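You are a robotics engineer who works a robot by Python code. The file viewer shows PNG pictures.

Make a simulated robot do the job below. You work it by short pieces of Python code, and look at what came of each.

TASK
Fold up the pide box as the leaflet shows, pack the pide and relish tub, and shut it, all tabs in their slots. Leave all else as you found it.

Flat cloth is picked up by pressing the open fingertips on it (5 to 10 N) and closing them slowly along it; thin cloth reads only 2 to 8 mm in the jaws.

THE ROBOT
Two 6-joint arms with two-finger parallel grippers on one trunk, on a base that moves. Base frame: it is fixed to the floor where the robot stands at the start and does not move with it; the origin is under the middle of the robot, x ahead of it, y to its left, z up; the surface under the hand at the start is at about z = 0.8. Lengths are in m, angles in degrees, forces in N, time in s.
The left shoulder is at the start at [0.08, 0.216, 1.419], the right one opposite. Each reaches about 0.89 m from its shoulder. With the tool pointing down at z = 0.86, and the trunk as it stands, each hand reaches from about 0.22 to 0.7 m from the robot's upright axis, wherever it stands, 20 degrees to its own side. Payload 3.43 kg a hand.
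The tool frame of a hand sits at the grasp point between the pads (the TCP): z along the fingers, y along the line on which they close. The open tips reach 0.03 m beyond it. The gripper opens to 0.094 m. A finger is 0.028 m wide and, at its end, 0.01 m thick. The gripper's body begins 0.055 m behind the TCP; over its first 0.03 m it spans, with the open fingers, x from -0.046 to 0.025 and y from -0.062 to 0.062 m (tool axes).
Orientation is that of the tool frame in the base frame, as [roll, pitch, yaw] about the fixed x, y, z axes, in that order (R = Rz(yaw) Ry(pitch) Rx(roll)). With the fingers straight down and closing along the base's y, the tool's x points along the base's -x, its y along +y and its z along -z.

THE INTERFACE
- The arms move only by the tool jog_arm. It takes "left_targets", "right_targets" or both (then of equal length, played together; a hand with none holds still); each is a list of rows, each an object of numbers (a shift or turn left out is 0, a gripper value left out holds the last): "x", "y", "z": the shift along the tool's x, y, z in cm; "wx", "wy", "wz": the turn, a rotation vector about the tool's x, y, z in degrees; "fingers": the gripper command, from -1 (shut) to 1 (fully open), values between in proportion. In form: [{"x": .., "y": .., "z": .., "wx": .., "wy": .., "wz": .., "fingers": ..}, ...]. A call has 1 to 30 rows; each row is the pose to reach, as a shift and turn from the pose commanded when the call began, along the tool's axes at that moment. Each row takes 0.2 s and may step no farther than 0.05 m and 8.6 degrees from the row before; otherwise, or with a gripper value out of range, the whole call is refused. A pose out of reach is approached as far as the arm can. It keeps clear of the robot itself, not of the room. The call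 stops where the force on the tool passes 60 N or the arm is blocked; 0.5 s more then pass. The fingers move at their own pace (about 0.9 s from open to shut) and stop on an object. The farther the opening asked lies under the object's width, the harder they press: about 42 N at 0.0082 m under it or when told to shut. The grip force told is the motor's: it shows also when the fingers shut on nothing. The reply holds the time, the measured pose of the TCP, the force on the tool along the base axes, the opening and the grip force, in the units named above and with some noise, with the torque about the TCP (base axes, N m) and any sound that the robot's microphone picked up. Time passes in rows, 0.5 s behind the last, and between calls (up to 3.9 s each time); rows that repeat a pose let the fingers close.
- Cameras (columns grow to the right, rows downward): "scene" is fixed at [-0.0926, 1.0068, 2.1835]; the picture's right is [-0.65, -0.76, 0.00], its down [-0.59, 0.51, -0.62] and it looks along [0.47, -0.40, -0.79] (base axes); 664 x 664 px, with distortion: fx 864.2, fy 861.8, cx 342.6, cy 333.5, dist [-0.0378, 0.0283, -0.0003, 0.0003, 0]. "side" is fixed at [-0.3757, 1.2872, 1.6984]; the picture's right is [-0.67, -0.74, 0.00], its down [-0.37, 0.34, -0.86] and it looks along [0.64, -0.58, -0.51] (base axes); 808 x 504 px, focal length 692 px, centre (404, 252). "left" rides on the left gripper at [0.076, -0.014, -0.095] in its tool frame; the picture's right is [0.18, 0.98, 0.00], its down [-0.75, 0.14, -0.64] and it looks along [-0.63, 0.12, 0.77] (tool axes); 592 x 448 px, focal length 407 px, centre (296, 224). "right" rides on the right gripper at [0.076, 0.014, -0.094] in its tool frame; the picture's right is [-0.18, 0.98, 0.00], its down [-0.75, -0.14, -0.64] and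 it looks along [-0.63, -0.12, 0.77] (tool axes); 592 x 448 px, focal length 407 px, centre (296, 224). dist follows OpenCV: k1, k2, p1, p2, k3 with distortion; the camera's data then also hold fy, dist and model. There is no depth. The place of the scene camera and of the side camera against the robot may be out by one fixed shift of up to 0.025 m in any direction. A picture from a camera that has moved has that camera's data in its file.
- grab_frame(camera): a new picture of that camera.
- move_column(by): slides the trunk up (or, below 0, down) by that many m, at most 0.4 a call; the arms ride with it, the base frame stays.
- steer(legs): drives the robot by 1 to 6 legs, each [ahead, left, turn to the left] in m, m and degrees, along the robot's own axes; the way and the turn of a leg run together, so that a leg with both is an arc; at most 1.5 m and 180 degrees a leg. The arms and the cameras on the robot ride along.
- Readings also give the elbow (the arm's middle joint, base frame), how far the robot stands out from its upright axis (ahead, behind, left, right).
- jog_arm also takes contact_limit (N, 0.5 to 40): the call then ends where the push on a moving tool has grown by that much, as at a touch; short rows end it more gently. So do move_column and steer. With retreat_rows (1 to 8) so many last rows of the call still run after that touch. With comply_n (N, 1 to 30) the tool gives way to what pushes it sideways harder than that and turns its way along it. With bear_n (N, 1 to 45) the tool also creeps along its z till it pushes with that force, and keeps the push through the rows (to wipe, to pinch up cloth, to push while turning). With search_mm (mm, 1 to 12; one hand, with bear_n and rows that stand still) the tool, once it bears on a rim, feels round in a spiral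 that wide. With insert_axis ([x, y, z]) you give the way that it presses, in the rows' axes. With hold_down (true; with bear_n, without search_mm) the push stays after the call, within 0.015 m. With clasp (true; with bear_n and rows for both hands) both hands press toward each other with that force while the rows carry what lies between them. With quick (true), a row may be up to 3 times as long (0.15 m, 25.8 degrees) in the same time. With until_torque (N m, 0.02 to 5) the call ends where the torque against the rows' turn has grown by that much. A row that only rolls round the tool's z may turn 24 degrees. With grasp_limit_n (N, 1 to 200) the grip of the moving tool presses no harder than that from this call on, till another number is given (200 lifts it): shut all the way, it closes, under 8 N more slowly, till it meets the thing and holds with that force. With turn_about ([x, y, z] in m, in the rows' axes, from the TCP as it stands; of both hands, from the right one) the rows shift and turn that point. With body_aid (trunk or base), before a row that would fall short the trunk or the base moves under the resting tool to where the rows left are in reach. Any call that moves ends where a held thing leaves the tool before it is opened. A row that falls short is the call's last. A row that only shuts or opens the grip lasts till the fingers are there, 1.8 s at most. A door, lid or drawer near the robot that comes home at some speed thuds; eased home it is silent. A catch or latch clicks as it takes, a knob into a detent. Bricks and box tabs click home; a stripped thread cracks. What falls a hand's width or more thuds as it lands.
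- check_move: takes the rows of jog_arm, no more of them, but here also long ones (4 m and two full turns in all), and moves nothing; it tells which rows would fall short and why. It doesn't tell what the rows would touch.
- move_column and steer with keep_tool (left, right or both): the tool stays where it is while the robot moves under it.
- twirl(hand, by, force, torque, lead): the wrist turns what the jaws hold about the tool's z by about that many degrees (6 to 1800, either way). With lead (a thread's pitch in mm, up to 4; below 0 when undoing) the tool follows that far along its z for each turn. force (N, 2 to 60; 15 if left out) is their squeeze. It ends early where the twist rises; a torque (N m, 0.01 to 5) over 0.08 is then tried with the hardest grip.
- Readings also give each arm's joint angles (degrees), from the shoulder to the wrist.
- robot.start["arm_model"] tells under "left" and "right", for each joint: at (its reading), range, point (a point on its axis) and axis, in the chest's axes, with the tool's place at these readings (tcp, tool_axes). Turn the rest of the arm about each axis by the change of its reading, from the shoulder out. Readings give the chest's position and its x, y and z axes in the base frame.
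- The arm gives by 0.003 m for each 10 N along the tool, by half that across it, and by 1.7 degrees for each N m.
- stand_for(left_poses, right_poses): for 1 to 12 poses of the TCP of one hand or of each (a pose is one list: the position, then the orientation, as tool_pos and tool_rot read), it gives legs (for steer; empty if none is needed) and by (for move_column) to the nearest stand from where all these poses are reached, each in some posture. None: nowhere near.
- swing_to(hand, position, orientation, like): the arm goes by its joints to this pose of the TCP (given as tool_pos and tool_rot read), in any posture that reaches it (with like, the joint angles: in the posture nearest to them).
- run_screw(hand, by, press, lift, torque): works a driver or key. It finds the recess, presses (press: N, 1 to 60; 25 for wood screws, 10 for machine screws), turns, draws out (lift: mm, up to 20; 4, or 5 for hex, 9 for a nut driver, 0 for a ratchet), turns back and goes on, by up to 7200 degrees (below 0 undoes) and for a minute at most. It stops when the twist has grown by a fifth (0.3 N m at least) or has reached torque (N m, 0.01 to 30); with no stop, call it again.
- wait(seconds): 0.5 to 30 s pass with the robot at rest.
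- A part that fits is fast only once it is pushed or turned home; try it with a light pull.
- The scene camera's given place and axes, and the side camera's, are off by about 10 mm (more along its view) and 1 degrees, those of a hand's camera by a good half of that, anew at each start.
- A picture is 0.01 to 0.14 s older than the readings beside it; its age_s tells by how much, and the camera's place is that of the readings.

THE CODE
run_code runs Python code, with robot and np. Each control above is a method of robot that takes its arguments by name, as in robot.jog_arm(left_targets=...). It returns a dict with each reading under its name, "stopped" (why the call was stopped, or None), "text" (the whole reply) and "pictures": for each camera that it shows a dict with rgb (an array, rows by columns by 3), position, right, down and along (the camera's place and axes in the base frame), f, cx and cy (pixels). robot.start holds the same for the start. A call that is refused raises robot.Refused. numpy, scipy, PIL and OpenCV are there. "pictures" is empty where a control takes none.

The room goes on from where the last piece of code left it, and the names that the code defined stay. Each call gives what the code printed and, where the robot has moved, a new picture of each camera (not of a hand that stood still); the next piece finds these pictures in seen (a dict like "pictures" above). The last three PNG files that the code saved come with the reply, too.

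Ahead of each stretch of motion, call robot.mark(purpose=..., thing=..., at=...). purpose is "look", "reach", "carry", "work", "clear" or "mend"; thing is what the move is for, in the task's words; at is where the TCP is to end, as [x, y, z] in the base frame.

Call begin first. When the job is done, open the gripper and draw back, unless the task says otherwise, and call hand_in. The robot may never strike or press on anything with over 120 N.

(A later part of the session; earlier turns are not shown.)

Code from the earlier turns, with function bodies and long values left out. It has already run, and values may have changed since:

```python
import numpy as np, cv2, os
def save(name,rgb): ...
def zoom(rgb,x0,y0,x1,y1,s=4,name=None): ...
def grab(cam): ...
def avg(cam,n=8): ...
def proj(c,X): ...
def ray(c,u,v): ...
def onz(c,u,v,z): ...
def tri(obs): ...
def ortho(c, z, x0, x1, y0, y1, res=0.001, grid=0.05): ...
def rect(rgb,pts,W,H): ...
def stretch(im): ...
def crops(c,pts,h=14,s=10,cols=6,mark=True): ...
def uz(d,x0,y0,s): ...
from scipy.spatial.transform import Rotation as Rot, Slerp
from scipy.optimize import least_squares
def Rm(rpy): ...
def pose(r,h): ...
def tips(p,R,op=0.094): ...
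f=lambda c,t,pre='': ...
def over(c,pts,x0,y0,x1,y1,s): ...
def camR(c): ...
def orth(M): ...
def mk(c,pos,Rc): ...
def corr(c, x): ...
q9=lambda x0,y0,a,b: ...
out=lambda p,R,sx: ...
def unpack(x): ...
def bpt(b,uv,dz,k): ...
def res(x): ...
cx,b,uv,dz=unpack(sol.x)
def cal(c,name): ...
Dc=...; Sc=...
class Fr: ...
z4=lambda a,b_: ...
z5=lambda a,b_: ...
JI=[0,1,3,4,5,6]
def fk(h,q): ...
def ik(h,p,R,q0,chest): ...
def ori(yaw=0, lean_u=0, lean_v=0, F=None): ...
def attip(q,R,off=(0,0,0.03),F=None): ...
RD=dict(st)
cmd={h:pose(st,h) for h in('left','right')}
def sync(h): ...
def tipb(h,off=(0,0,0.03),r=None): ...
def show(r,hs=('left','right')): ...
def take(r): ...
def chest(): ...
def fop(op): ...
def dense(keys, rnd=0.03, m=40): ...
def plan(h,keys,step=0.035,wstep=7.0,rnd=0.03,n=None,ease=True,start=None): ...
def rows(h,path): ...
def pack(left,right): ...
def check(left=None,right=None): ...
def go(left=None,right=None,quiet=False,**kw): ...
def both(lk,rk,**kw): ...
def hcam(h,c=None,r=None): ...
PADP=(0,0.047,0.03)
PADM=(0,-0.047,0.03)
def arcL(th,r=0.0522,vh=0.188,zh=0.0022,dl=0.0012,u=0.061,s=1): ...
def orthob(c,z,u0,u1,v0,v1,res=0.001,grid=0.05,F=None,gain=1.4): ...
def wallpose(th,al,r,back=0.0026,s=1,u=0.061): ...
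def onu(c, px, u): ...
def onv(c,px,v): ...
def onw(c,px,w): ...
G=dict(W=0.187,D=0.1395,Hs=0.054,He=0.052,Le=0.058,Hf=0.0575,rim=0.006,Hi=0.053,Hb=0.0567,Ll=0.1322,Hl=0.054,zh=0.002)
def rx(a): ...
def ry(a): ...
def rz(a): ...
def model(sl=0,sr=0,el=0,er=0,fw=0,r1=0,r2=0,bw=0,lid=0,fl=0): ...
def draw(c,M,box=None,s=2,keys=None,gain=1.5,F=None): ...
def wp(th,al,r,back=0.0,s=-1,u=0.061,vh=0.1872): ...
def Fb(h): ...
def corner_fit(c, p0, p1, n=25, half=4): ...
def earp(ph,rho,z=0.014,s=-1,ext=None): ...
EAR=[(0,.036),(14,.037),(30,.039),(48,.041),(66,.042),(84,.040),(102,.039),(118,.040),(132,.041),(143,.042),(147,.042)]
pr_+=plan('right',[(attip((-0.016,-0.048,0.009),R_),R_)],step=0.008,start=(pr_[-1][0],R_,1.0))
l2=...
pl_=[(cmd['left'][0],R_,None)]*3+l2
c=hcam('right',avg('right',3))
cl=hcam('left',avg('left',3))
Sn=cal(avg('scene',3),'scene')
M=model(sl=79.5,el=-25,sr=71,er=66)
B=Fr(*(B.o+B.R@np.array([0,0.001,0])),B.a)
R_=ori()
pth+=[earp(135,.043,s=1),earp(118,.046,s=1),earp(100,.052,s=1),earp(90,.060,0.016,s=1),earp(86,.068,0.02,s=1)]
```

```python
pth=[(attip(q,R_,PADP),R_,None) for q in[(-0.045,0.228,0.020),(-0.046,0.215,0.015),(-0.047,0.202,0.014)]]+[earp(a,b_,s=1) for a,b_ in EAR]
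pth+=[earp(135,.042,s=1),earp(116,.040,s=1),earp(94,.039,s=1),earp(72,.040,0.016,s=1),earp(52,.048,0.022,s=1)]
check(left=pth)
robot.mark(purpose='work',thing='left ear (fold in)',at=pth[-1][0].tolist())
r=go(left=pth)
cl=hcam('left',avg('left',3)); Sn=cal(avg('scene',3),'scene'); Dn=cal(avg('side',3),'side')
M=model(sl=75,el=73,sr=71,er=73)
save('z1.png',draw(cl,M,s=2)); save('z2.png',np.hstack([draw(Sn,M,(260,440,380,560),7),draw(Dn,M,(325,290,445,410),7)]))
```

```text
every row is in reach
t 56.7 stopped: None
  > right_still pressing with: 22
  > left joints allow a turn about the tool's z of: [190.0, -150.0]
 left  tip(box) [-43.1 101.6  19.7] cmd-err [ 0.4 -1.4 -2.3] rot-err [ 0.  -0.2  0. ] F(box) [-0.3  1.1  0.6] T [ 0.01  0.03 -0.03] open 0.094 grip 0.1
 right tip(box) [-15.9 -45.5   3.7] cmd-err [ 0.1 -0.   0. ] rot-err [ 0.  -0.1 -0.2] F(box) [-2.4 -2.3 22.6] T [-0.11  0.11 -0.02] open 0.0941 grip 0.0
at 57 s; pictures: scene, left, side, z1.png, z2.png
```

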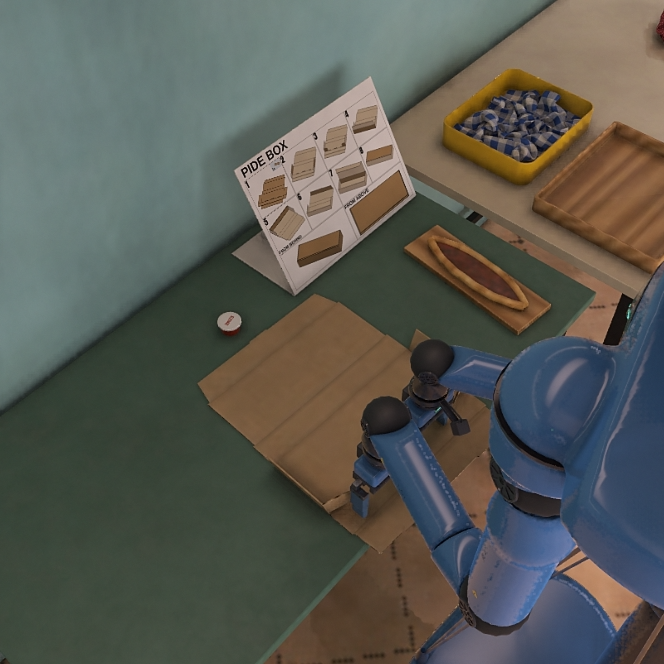

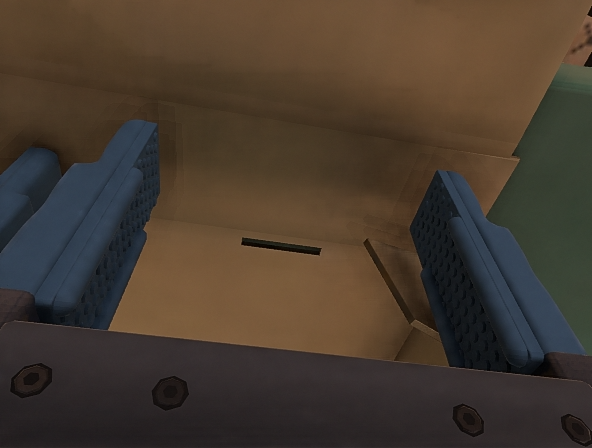

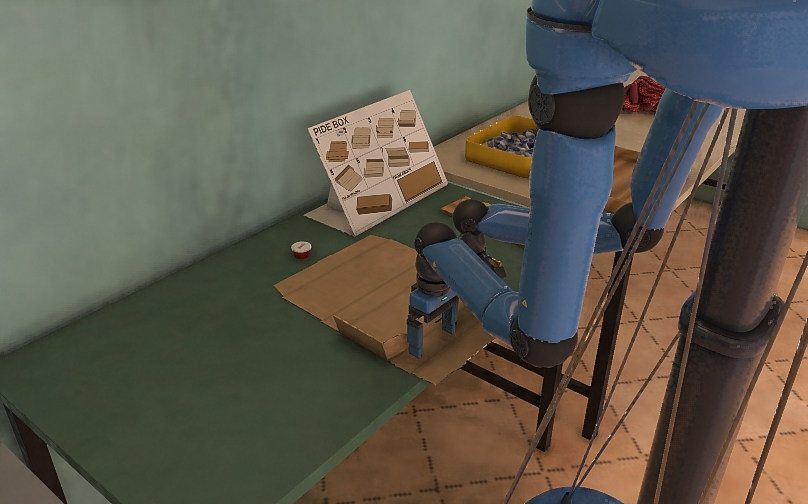

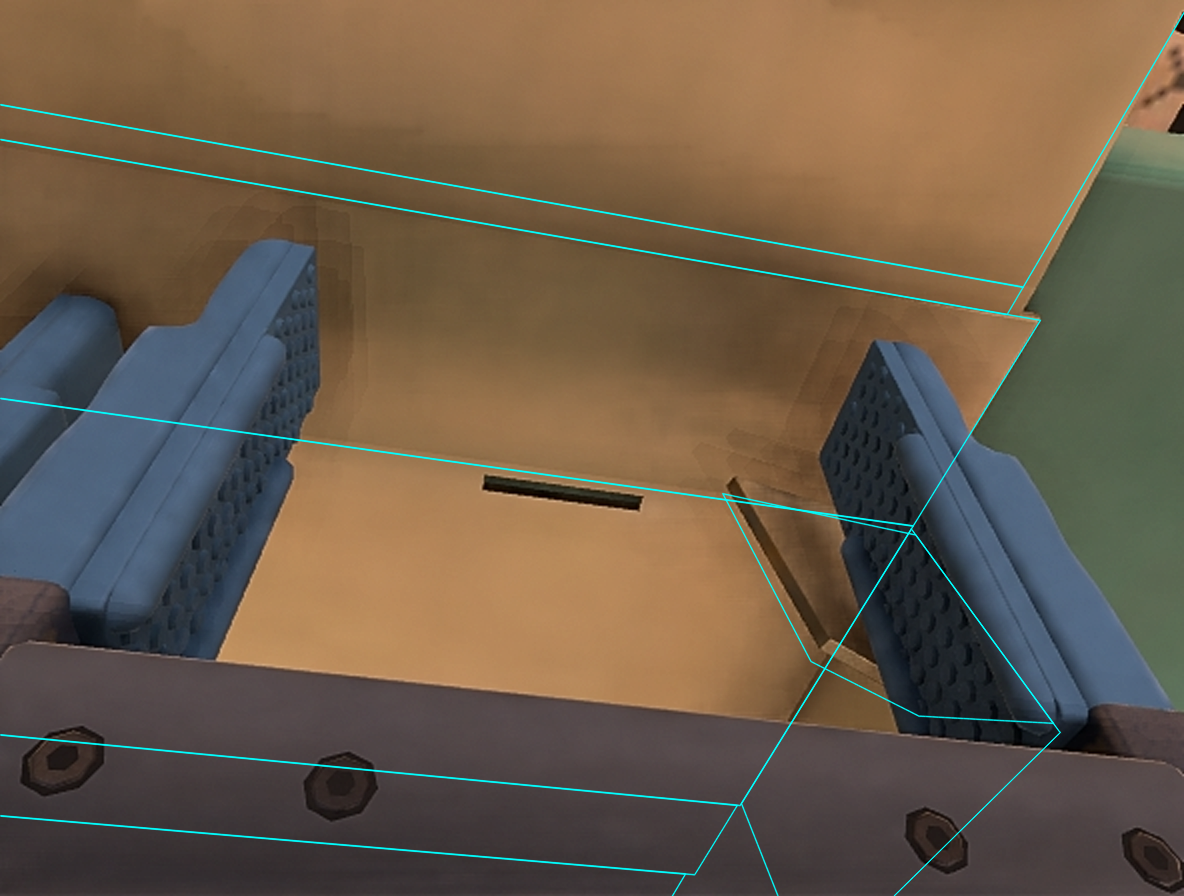

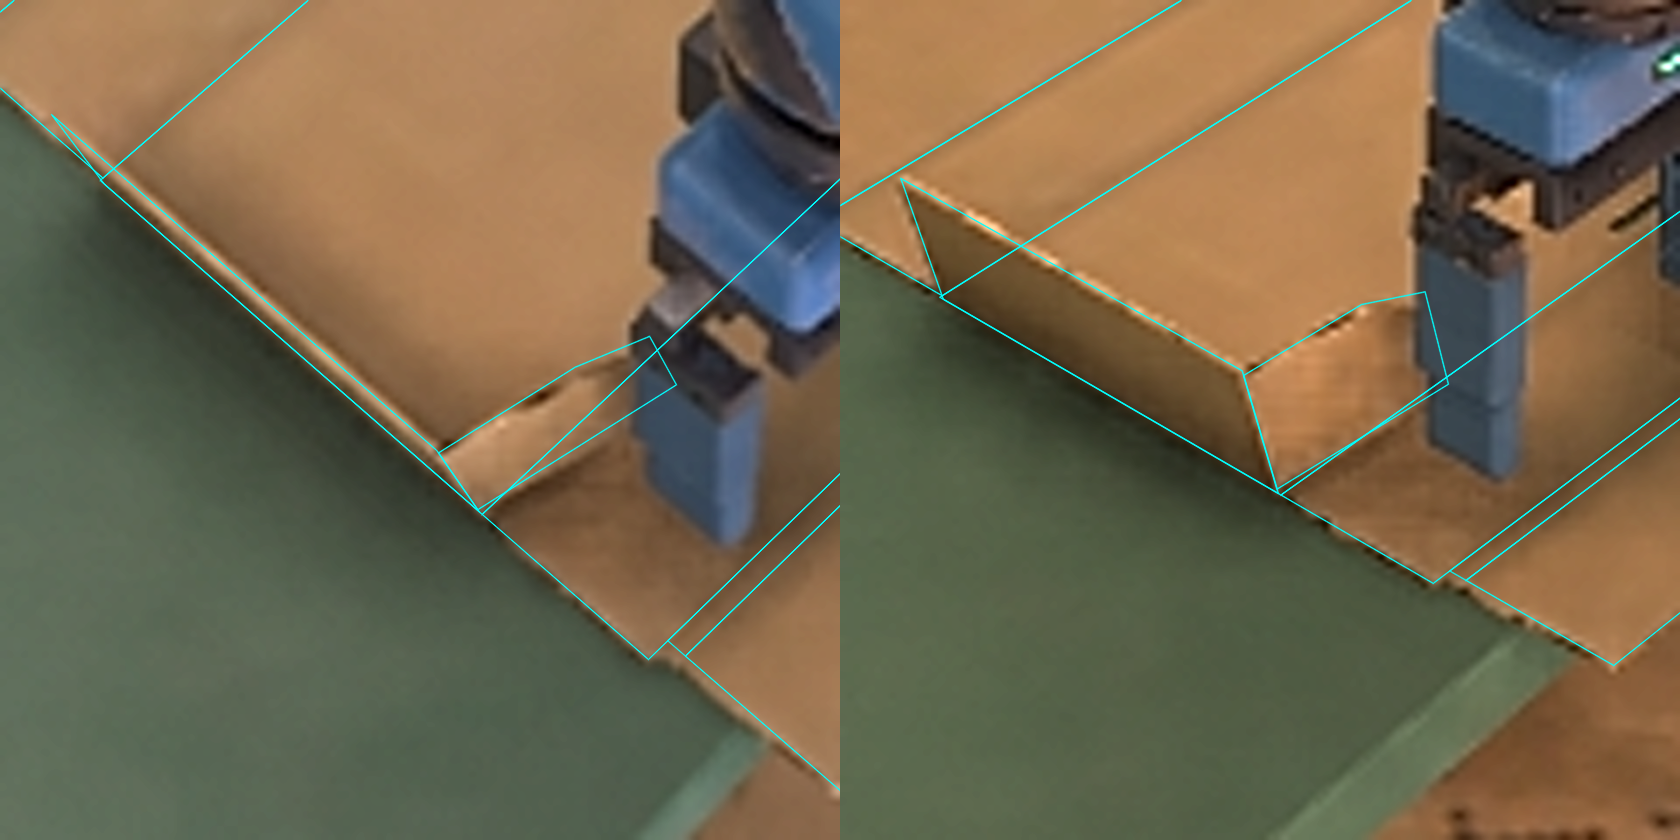

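```python
def NP(u,z,lam,v=0.095,op=0.094,f_=None,h='left'):
    # near finger's pad tip at (u,z); jaws close along u
    if h=='left': R=ori(-90,lam); off=(0,-op/2,0.03)
    else: R=ori(90,lam); off=(0,op/2,0.03)
    return (attip((u,v,z),R,off),R,f_)
def sim(h,path,ch=None):
    q=RD[h+'_joint angles']; ch=ch or chest(); out=[]
    for p,R,_ in path:
        q,e=ik(h,p,R,q,ch); out.append(np.r_[np.round(q[JI]),round(e,1)])
    return np.array(out)
cmd['left']=((cmd['left'][0]+pose(RD,'left')[0])/2,cmd['left'][1])
Rm1=ori(-25,8)
keys=[(attip((-0.078,0.118,0.040),Rm1),Rm1),NP(-0.140,0.018,40,0.105)[:2],NP(-0.128,-0.020,45)[:2],NP(-0.108,-0.020,45)[:2]]
pth=plan('left',keys,step=0.022,wstep=8.0,rnd=0.012); print(len(pth))
for p,R,_ in pth: print(np.round(B.b(p+R@np.array(PADM)),3),np.round(B.b(p+R@np.array(PADP)),3))
print(sim('left',pth)[::2]); check(left=pth)
```

```text
16
[-0.051  0.058  0.023] [-0.045  0.152  0.024]
[-0.068  0.063  0.028] [-0.05   0.156  0.03 ]
[-0.084  0.069  0.033] [-0.054  0.159  0.037]
[-0.096  0.074  0.035] [-0.056  0.159  0.042]
[-0.105  0.078  0.033] [-0.056  0.157  0.047]
[-0.112  0.081  0.031] [-0.055  0.153  0.051]
[-0.118  0.084  0.029] [-0.055  0.148  0.055]
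[-0.124  0.087  0.026] [-0.055  0.142  0.059]
[-0.128  0.091  0.024] [-0.056  0.136  0.063]
[-0.132  0.094  0.022] [-0.057  0.129  0.067]
[-0.135  0.098  0.02 ] [-0.06   0.122  0.071]
[-0.137  0.101  0.018] [-0.063  0.114  0.074]
[-0.138  0.103  0.012] [-0.066  0.105  0.073]
[-0.132  0.098 -0.008] [-0.063  0.098  0.056]
[-0.115  0.095 -0.02 ] [-0.049  0.095  0.046]
[-0.108  0.095 -0.02 ] [-0.042  0.095  0.046]
[[-21.  -7. 105.  -1. -96.  17.   0.]
 [-22. -14. 112.  -2. -93.   3.   0.]
 [-26. -19. 116.  -7. -88.  -7.   0.]
 [-32. -23. 118. -13. -82. -14.   0.]
 [-38. -26. 119. -20. -75. -19.   0.]
 [-45. -30. 119. -27. -68. -24.   0.]
 [-51. -33. 116. -35. -61. -26.   0.]
 [-51. -30. 107. -43. -54. -20.   0.]]
every row is in reach
at 57 s; pictures: scene, side
```

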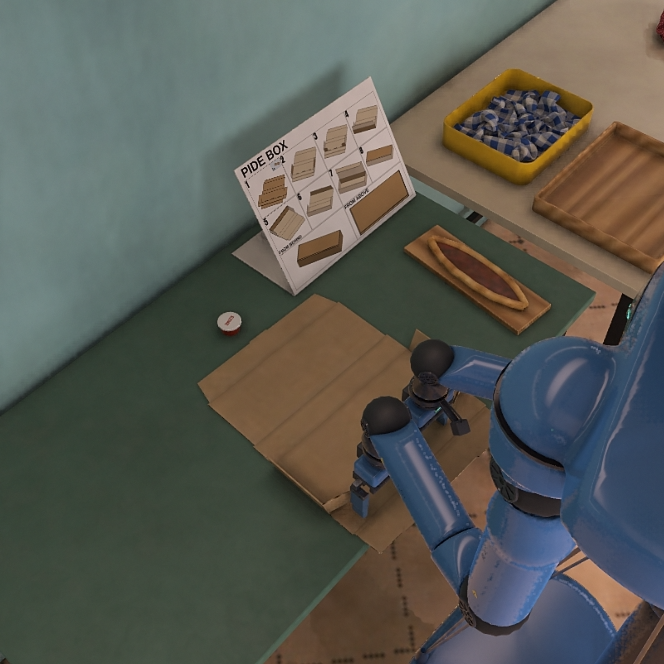

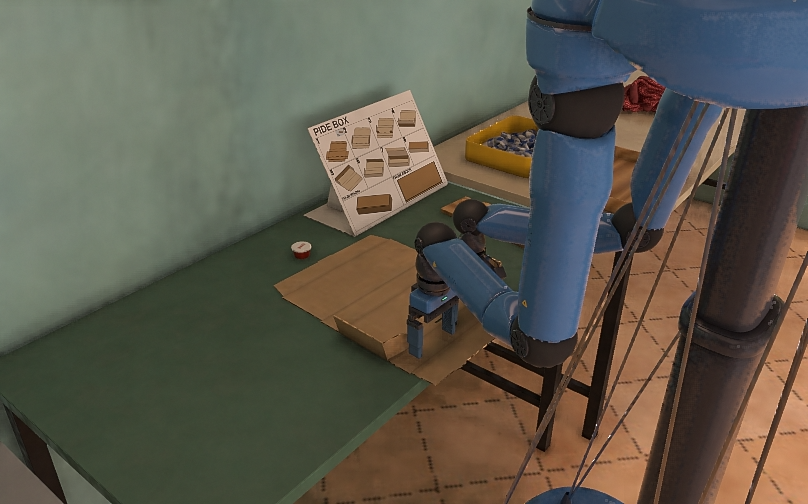

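```python
robot.mark(purpose='reach',thing='inner front wall (overhang)',at=pth[-1][0].tolist())
r=go(left=pth); print(np.round(tipb('left',PADM)*1000,1))
cl=hcam('left',avg('left',3)); M=model(sl=75,el=69,sr=71,er=73); save('z1.png',draw(cl,M,s=2))
```

```text
t 60.2 stopped: None
  > right_still pressing with: 22
  > left joints allow a turn about the tool's z of: [150.0, -190.0]
 left  tip(box) [-73.7  94.5  12.5] cmd-err [ 1.  -0.5 -0.8] rot-err [ 0.1 -0.2 -0.1] F(box) [ 0.8  0.8 -0.4] T [-0.03  0.01  0.  ] open 0.094 grip 0.0
 right tip(box) [-15.9 -45.5   3.7] cmd-err [ 0.1 -0.   0. ] rot-err [ 0.  -0.1 -0.2] F(box) [-2.5 -2.  22.1] T [-0.12  0.12  0.01] open 0.0941 grip 0.0
[-106.8   94.6  -20.9]
at 60 s; pictures: scene, left, side, z1.png
```

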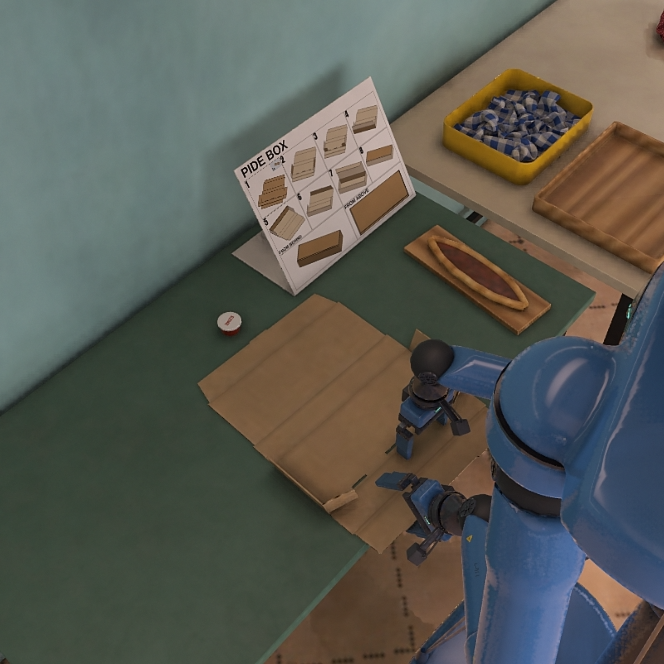

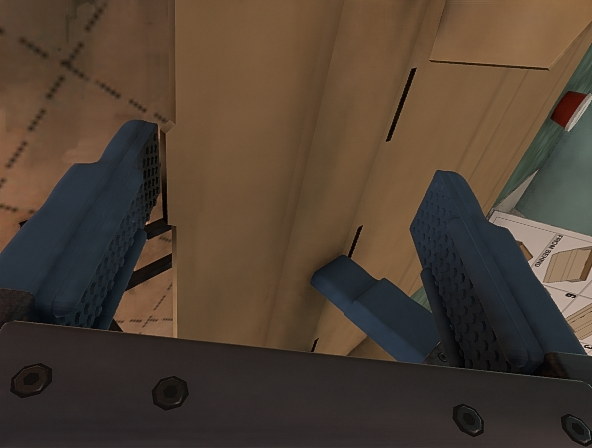

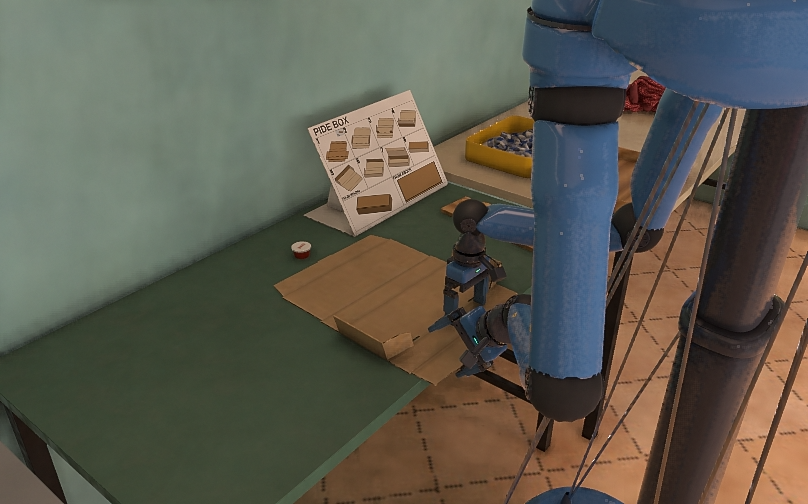

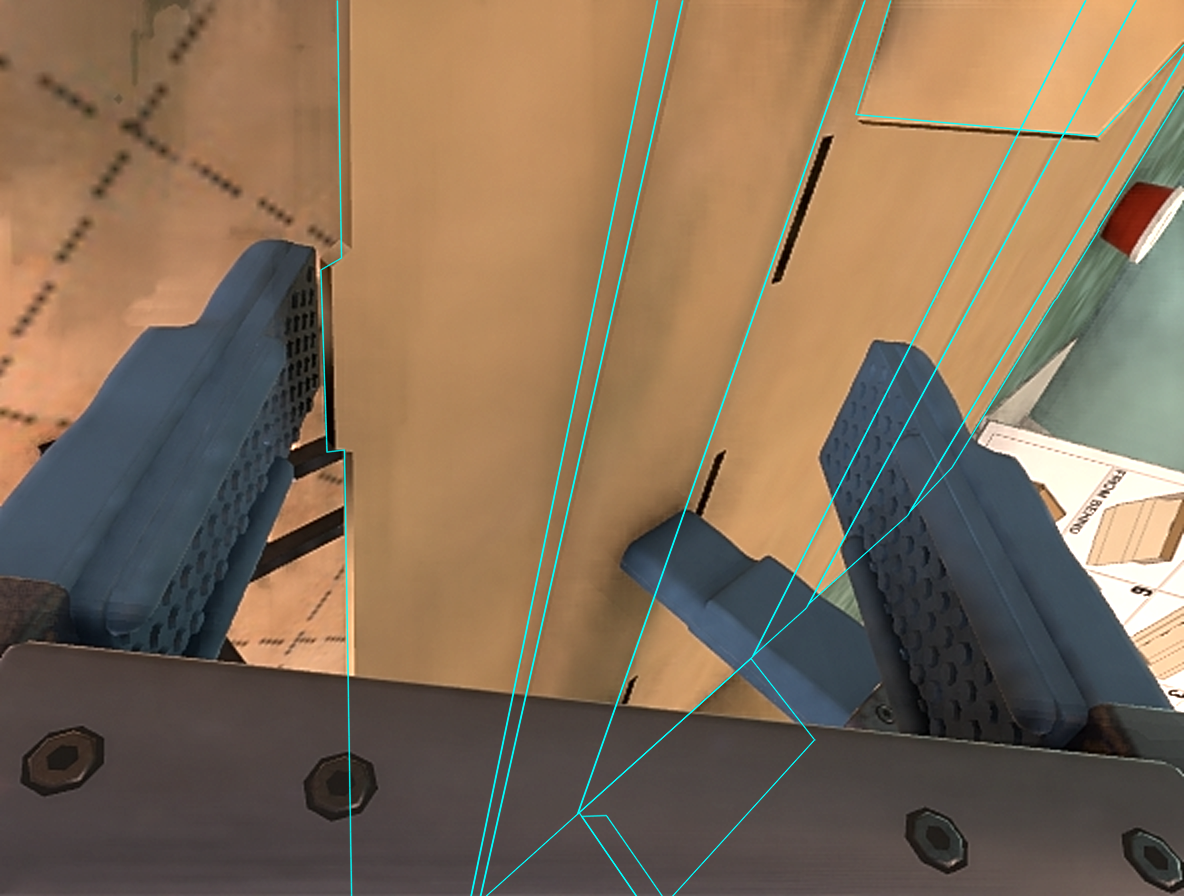

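```python
def pre(ps,lam,a=0.022,r=0.0615,uh=-0.0575,zh=0.002):
    t=np.radians(ps); l=np.radians(lam)
    E=np.array([uh-r*np.cos(t),zh+r*np.sin(t)])+0.0013*np.array([-np.sin(t),-np.cos(t)])
    if ps<=90-lam: T=E+a*np.array([np.sin(l),-np.cos(l)])
    else: T=E+a*np.array([np.cos(t),-np.sin(t)])
    return NP(T[0],T[1],lam)
pth=[pre(t,l,a) for t,l,a in((-1,45,.022),(4,45,.022),(11,45,.0225),(20,44,.023),(30,42,.0235))]
robot.mark(purpose='work',thing='inner front wall (break in its crease)',at=pth[-1][0].tolist())
r=go(left=pth); print(np.round(tipb('left',PADM)*1000,1))
cl=hcam('left',avg('left',3)); M=model(sl=75,el=69,sr=71,er=73,r1=30); save('z1.png',draw(cl,M,s=2,keys=['front','rim','inner','earL']))
```

```text
t 61.5 stopped: None
  > right_still pressing with: 22
  > left joints allow a turn about the tool's z of: [130.0, -200.0]
 left  tip(box) [-63.1  94.9  44. ] cmd-err [-2.2 -0.1 -1.5] rot-err [0.1 0.2 0. ] F(box) [-3.7  2.1 -4. ] T [ 0.06  0.04 -0.07] open 0.094 grip 0.2
 right tip(box) [-16.2 -46.9   3.7] cmd-err [-0.2 -1.5  0. ] rot-err [-0.  -0.1 -0.5] F(box) [ 0.5 -2.3 21.8] T [-0.09  0.18 -0.14] open 0.0941 grip 0.0
[-98.1  95.   12.7]
at 61 s; pictures: scene, left, side, z1.png
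```

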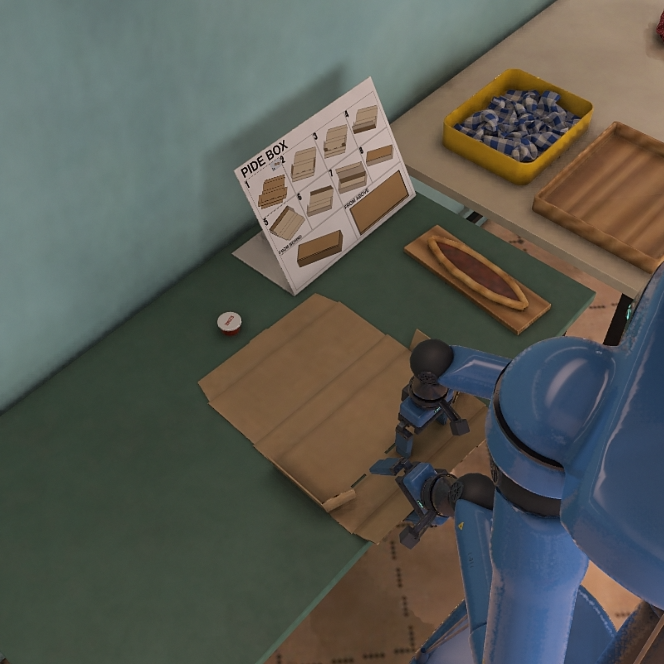

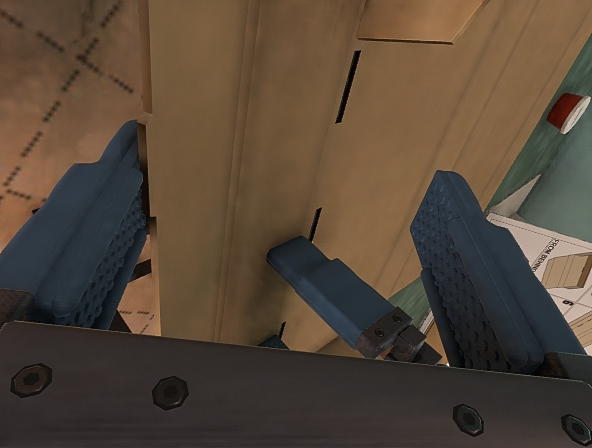

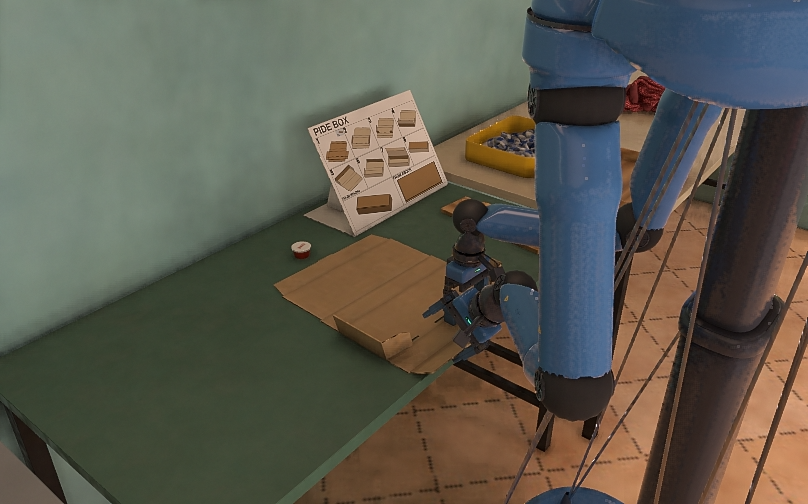

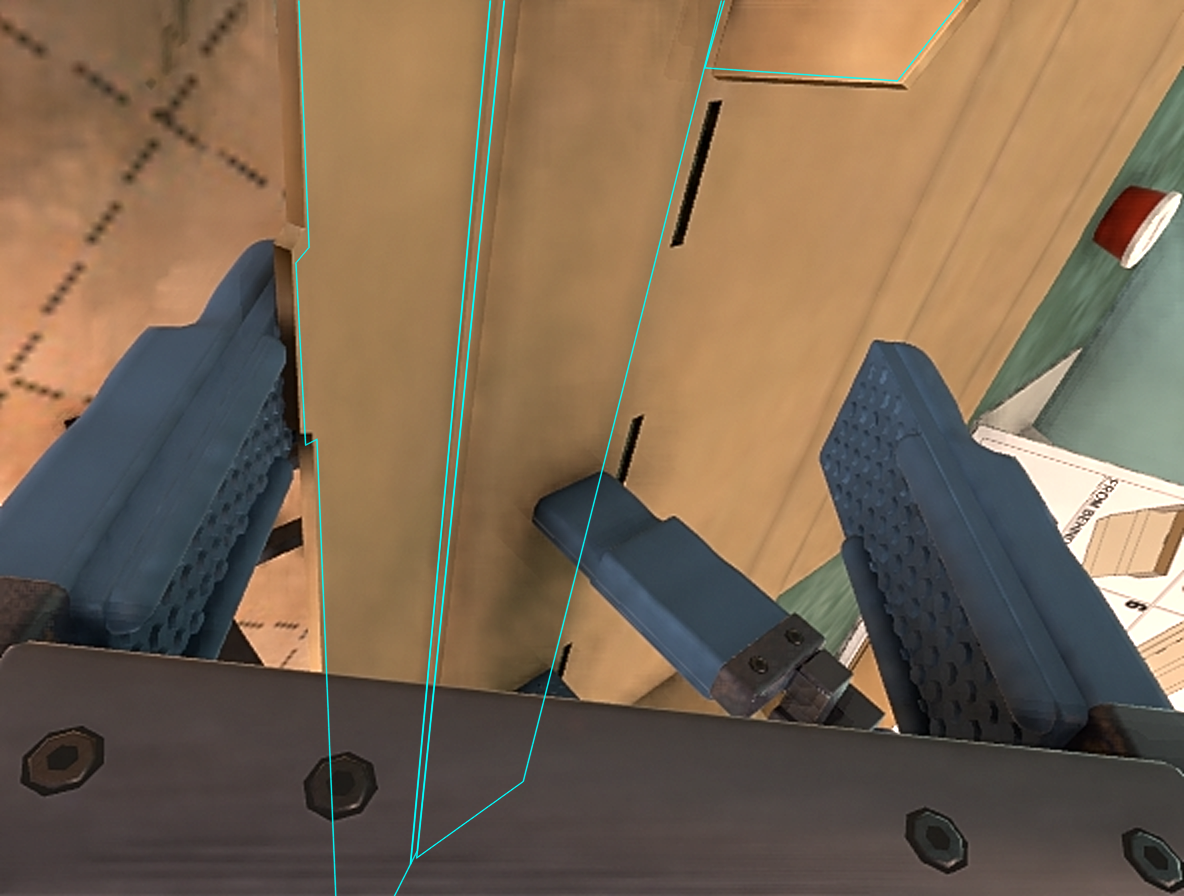

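```python
pth=[pre(t,l,a) for t,l,a in((38,40,.022),(48,36,.019),(59,30,.016),(71,23,.014),(83,16,.013),(95,9,.013),(106,3,.013),(113,0,.013),(115,0,.013))]
robot.mark(purpose='work',thing='inner front wall (break in its crease)',at=pth[-1][0].tolist())
r=go(left=pth); print(np.round(tipb('left',PADM)*1000,1))
cl=hcam('left',avg('left',3)); M=model(sl=75,el=69,sr=71,er=73,r1=57,r2=57); save('z1.png',draw(cl,M,s=2,keys=['front','rim','inner','earL']))
Sn=cal(avg('scene',3),'scene'); Dn=cal(avg('side',3),'side')
save('z2.png',np.hstack([draw(Sn,M,(300,450,400,550),8),draw(Dn,M,(360,290,460,390),8)]))
```

```text
t 63.5 stopped: None
  > right_still pressing with: 22
  > left joints allow a turn about the tool's z of: [100.0, -150.0]
 left  tip(box) [ 5.2 95.3 46. ] cmd-err [-3.4  0.2 -0.5] rot-err [ 0.2  0.4 -0.3] F(box) [-5.   2.2  2.7] T [ 0.    0.28 -0.14] open 0.094 grip 0.1
 right tip(box) [-14.5 -44.5   3.7] cmd-err [1.3 1.  0. ] rot-err [-0.  -0.5 -1. ] F(box) [ 3.7 -1.5 18.5] T [-0.06  0.04 -0.45] open 0.0941 grip 0.0
[-41.8  95.6  46.3]
at 64 s; pictures: scene, left, side, z1.png, z2.png
```

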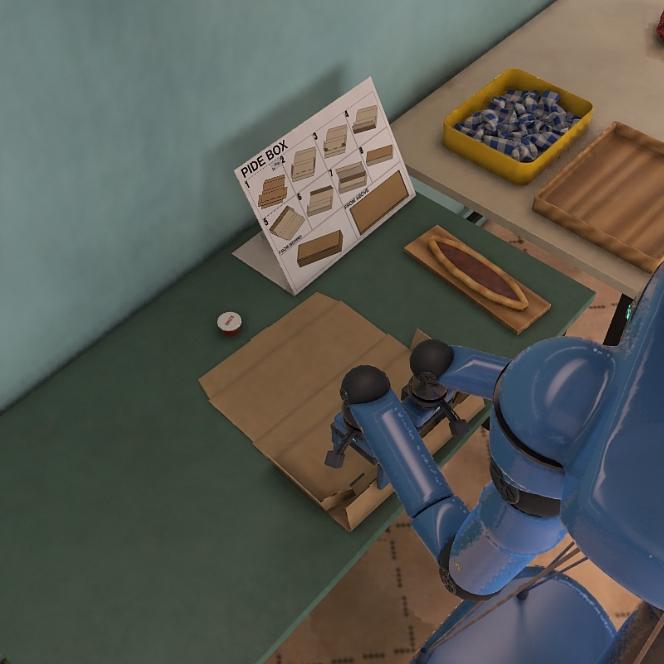

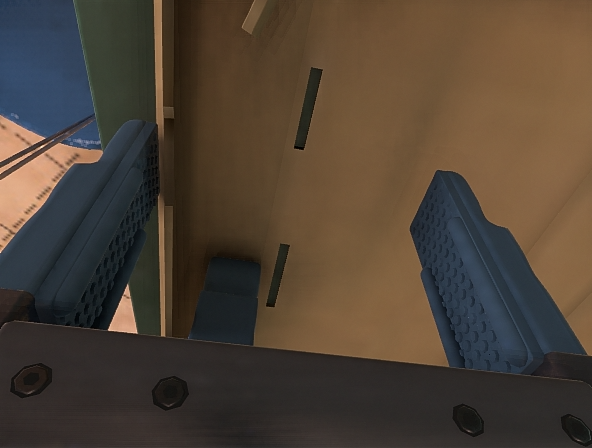

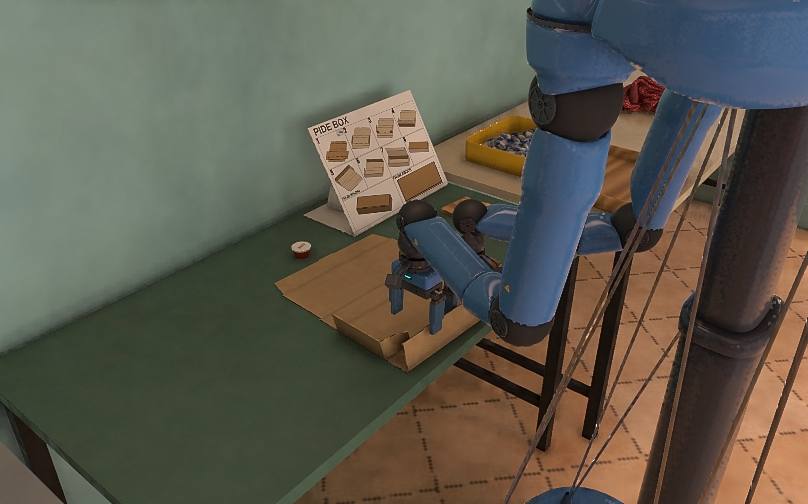

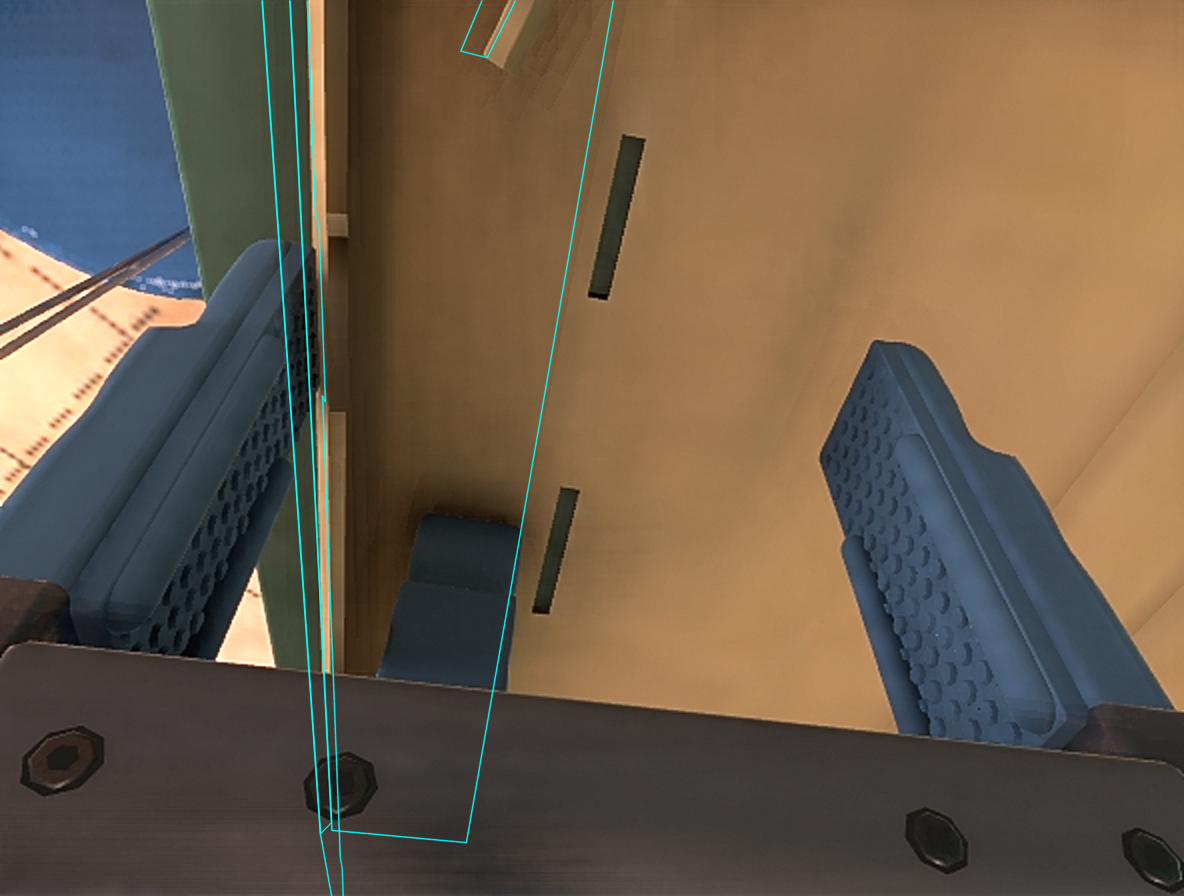

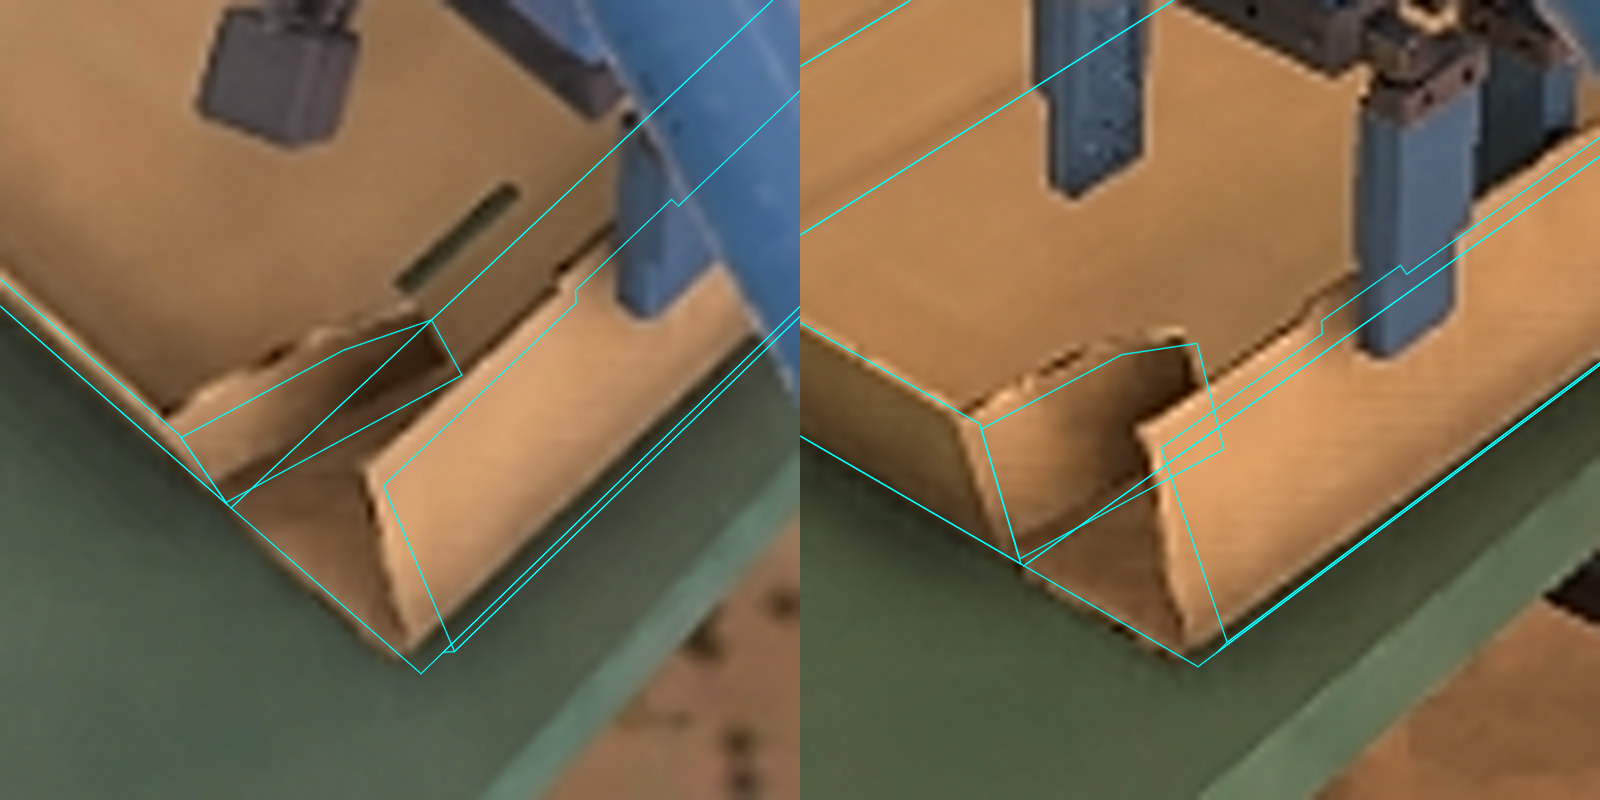

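```python
B0=Fr(b[0],b[1],0.7995,b[3])
def edge_meas(c,Pw0,Pw1,chan='rg',half=4,n=14,minc=6):
    g=c['rgb'].astype(np.float32); g=(g[...,0]-g[...,1]) if chan=='rg' else g.mean(2)
    out=[]; s=np.arange(-half,half+.01,.25)
    q0,q1=proj(c,Pw0)[0],proj(c,Pw1)[0]; d=(q1-q0)/np.linalg.norm(q1-q0); nn=np.array([-d[1],d[0]])
    for t in np.linspace(.08,.92,n):
        q=proj(c,Pw0+(Pw1-Pw0)*t)[0]
        if not(5<q[0]<g.shape[1]-5 and 5<q[1]<g.shape[0]-5): continue
        v=0
        for k in(-1,0,1):
            xy=(q+k*d+s[:,None]*nn).astype(np.float32); v=v+cv2.remap(g,xy[None,:,0],xy[None,:,1],cv2.INTER_LINEAR)[0]/3
        lo,hi=min(v[0],v[-1]),max(v[0],v[-1])
        if chan=='rg' and not(-22<lo<0 and hi>14): continue
        w=np.abs(np.gradient(v))**2; out.append((t,q+nn*(w*s).sum()/w.sum(),nn))
    return out
OUT=[((.1405,.1865),(.196,.1865)),((.197,.1828),(.328,.1828)),((.33,.179),(.3825,.164)),((.3825,.164),(.3825,.026)),((.3825,-.026),(.3825,-.164)),((.3825,-.164),(.33,-.179)),((.328,-.1828),(.197,-.1828)),((.196,-.1865),(.1405,-.1865))]
def fitpose(cs,F,edges=None):
    edges=edges or [((*a,0.002),(*b_,0.002)) for a,b_ in OUT]
    for half in(6,4,3):
        ms=[(c,np.array(a)+(np.array(b_)-np.array(a))*t,q,nn) for c in cs for a,b_ in edges for t,q,nn in edge_meas(c,F.w(a),F.w(b_),half=half)]
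        def e(x):
            F2=Fr(x[0],x[1],F.o[2],x[2]); return np.array([(proj(c,F2.w(p))[0]-q)@nn for c,p,q,nn in ms])
        s=least_squares(e,[F.o[0],F.o[1],F.a],loss='soft_l1',f_scale=.4); F=Fr(s.x[0],s.x[1],F.o[2],s.x[2])
    return F,len(ms),np.median(np.abs(s.fun))
Fref,n_,e_=fitpose([Sc,Dc],B0); print(B0.b(Fref.o)*1000,np.degrees(Fref.a-B0.a),n_,e_)
def track(cs=None):
    cs=cs or [cal(avg('scene',3),'scene'),cal(avg('side',3),'side')]
    F,n_,e_=fitpose(cs,B); da=F.a-Fref.a; Rz=Rot.from_euler('z',da).as_matrix(); o=F.o+Rz@(B0.o-Fref.o)
    N=Fr(o[0],o[1],B0.o[2],B0.a+da); print('blank vs current frame (mm, deg):',np.round(B.b(N.o)*1000,1),round(np.degrees(N.a-B.a),2),n_,round(e_,2)); return N
Bn=track([Sn,Dn])
for a1,a2 in((75,33),(54,54)):
    M=model(sl=75,el=69,sr=71,er=73,r1=a1,r2=a2)
    save(f'z{a1}.png',np.hstack([draw(Sn,M,(315,470,385,540),11,F=Bn),draw(Dn,M,(370,310,440,380),11,F=Bn)]))
```

```text
[1.11208165 1.19819303 0.        ] -0.19257069244785888 212 0.1635163936526039
blank vs current frame (mm, deg): [ 3.1 -0.1  0. ] -0.89 197 0.16
at 64 s; pictures: z75.png, z54.png
```

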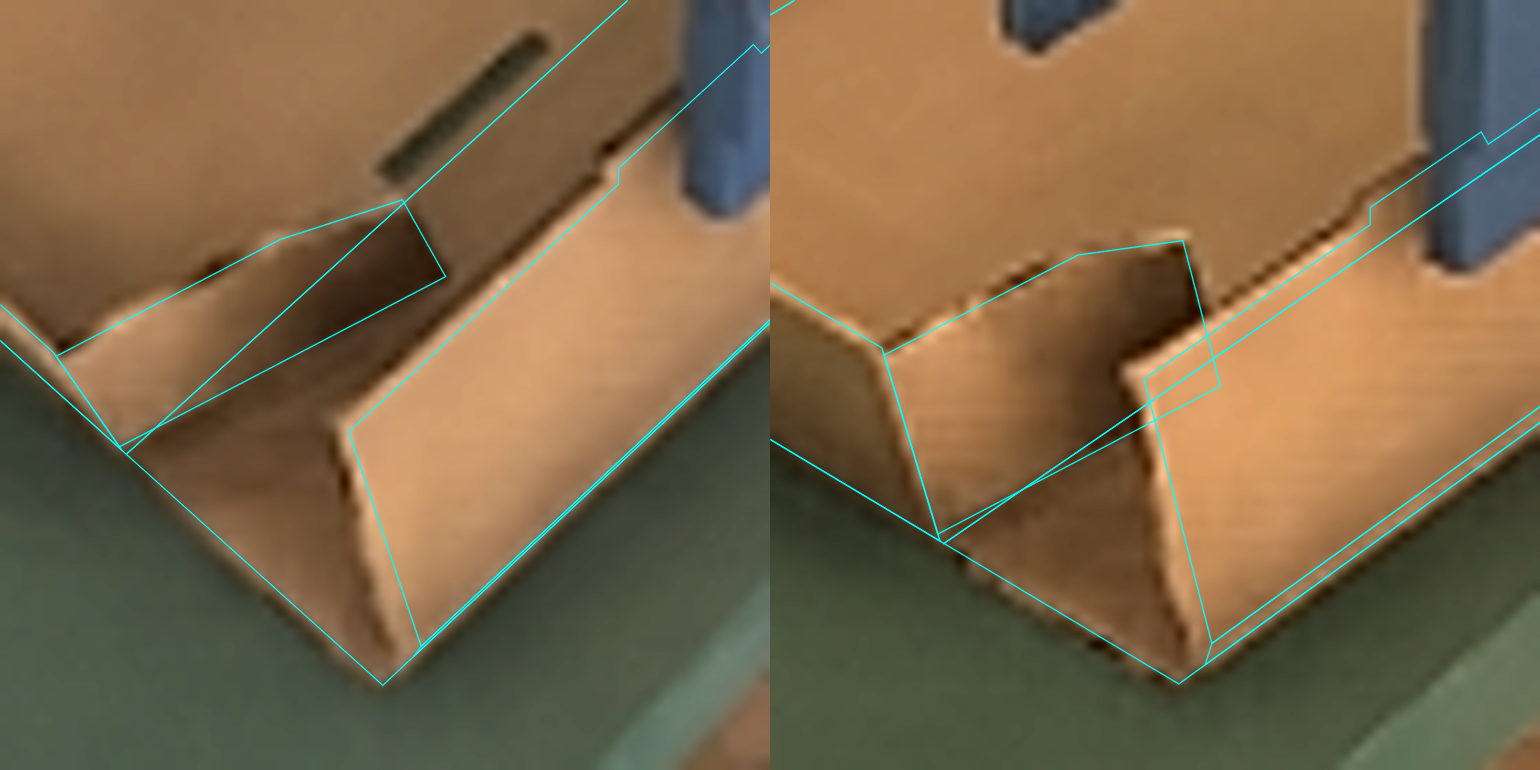

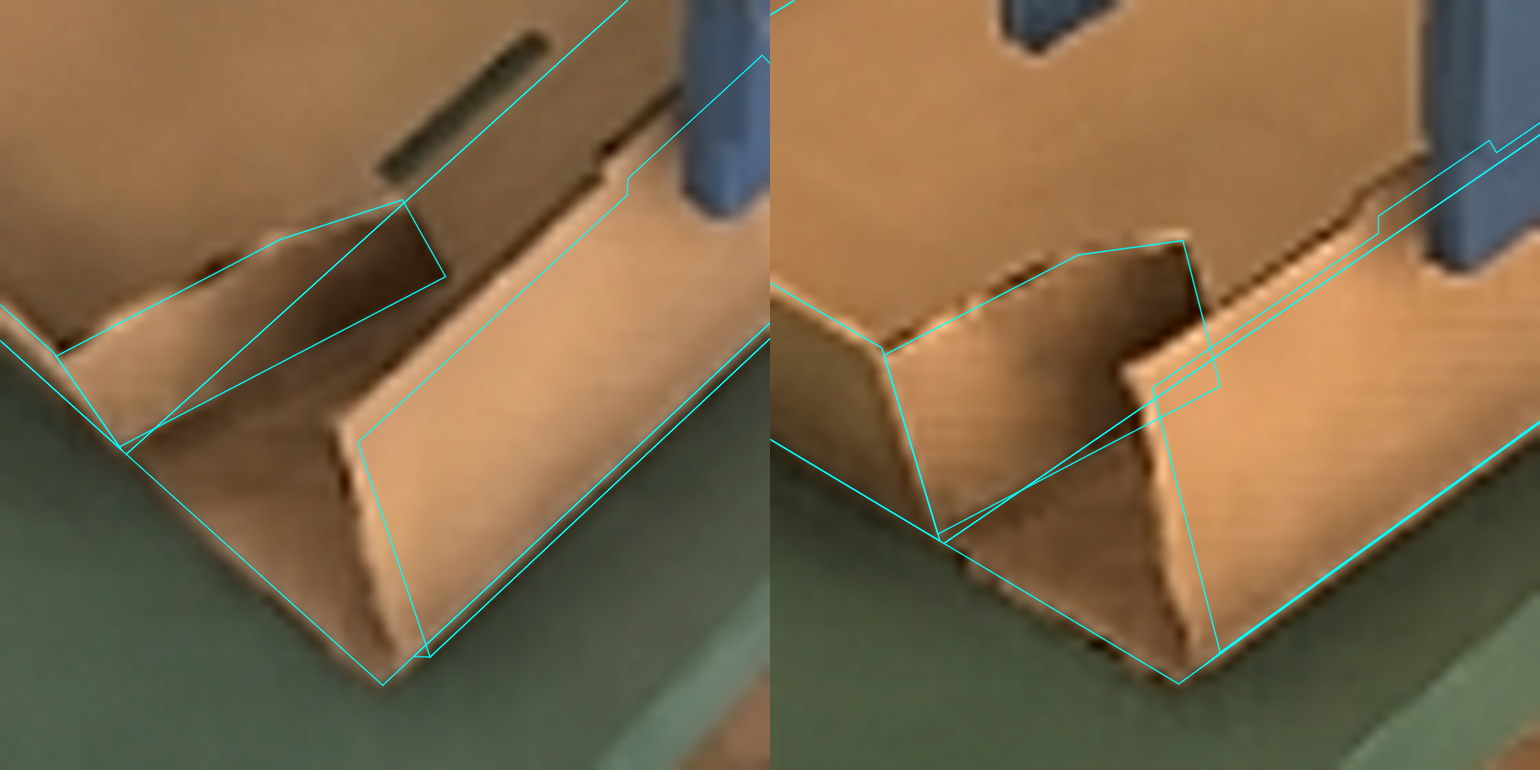

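```python
pl_=[pre(t,l,.013) for t,l in((108,1),(94,4),(78,8),(62,11))]+[NP(-0.098,0.030,13),NP(-0.104,0.018,14),NP(-0.104,0.012,14)]
R_=ori(); cmd['right']=(pose(RD,'right')[0]+[0,0,-0.010]+B.R@np.array([-0.001,0,0]),R_)
RB=ori(0,-10); EDGE=(-0.014,0,0.03)
r2=plan('right',[(attip((-0.012,-0.046,0.022),R_),R_),(attip((0.090,-0.048,0.022),RB,EDGE),RB),(attip((0.098,-0.048,0.013),RB,EDGE),RB)],step=0.03,rnd=0.012)
pr_=[(cmd['right'][0],R_,None)]*5+r2
print(len(pl_),len(pr_)); print(sim('right',pr_)[-1]); check(pl_,pr_)
robot.mark(purpose='reach',thing='front wall and box bottom',at=pl_[-1][0].tolist())
r=go(pl_,pr_); print(np.round(tipb('left',PADM)*1000,1),np.round(tipb('right',EDGE)*1000,1))
Sn=cal(avg('scene',3),'scene'); Dn=cal(avg('side',3),'side'); B=track([Sn,Dn])
cl=hcam('left',avg('left',3)); M=model(sl=75,el=69,sr=71,er=73,r1=35,r2=15); save('z1.png',draw(cl,M,s=2,keys=['front','rim','inner','earL']))
save('z2.png',np.hstack([draw(Sn,M,(315,470,395,550),10),draw(Dn,M,(370,310,450,390),10)]))
```

```text
7 11
[-20.  25.  61.   3. -95.  20.   0.]
every row is in reach
t 66.7 stopped: None
  > left joints allow a turn about the tool's z of: [110.0, -230.0]
  > right joints allow a turn about the tool's z of: [150.0, -190.0]
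 left  tip(box) [-58.2  94.4  22. ] cmd-err [ 0.3 -0.6 -1.4] rot-err [-0.   0.1  0. ] F(box) [ 0.5 -0.3 -0.3] T [-0.02  0.   -0.03] open 0.094 grip 0.1
 right tip(box) [ 83.8 -48.8  15.6] cmd-err [-0.4 -0.9  0.1] rot-err [ 0.1  0.  -0. ] F(box) [ 0.6 -0.2 -0.2] T [ 0.02 -0.01  0.01] open 0.0941 grip 0.1
[-103.8   94.4   10.7] [ 97.6 -48.8  13.1]
blank vs current frame (mm, deg): [ 2.5 -0.1  0. ] -0.78 175 0.14
at 67 s; pictures: scene, right, left, side, z1.png, z2.png
```

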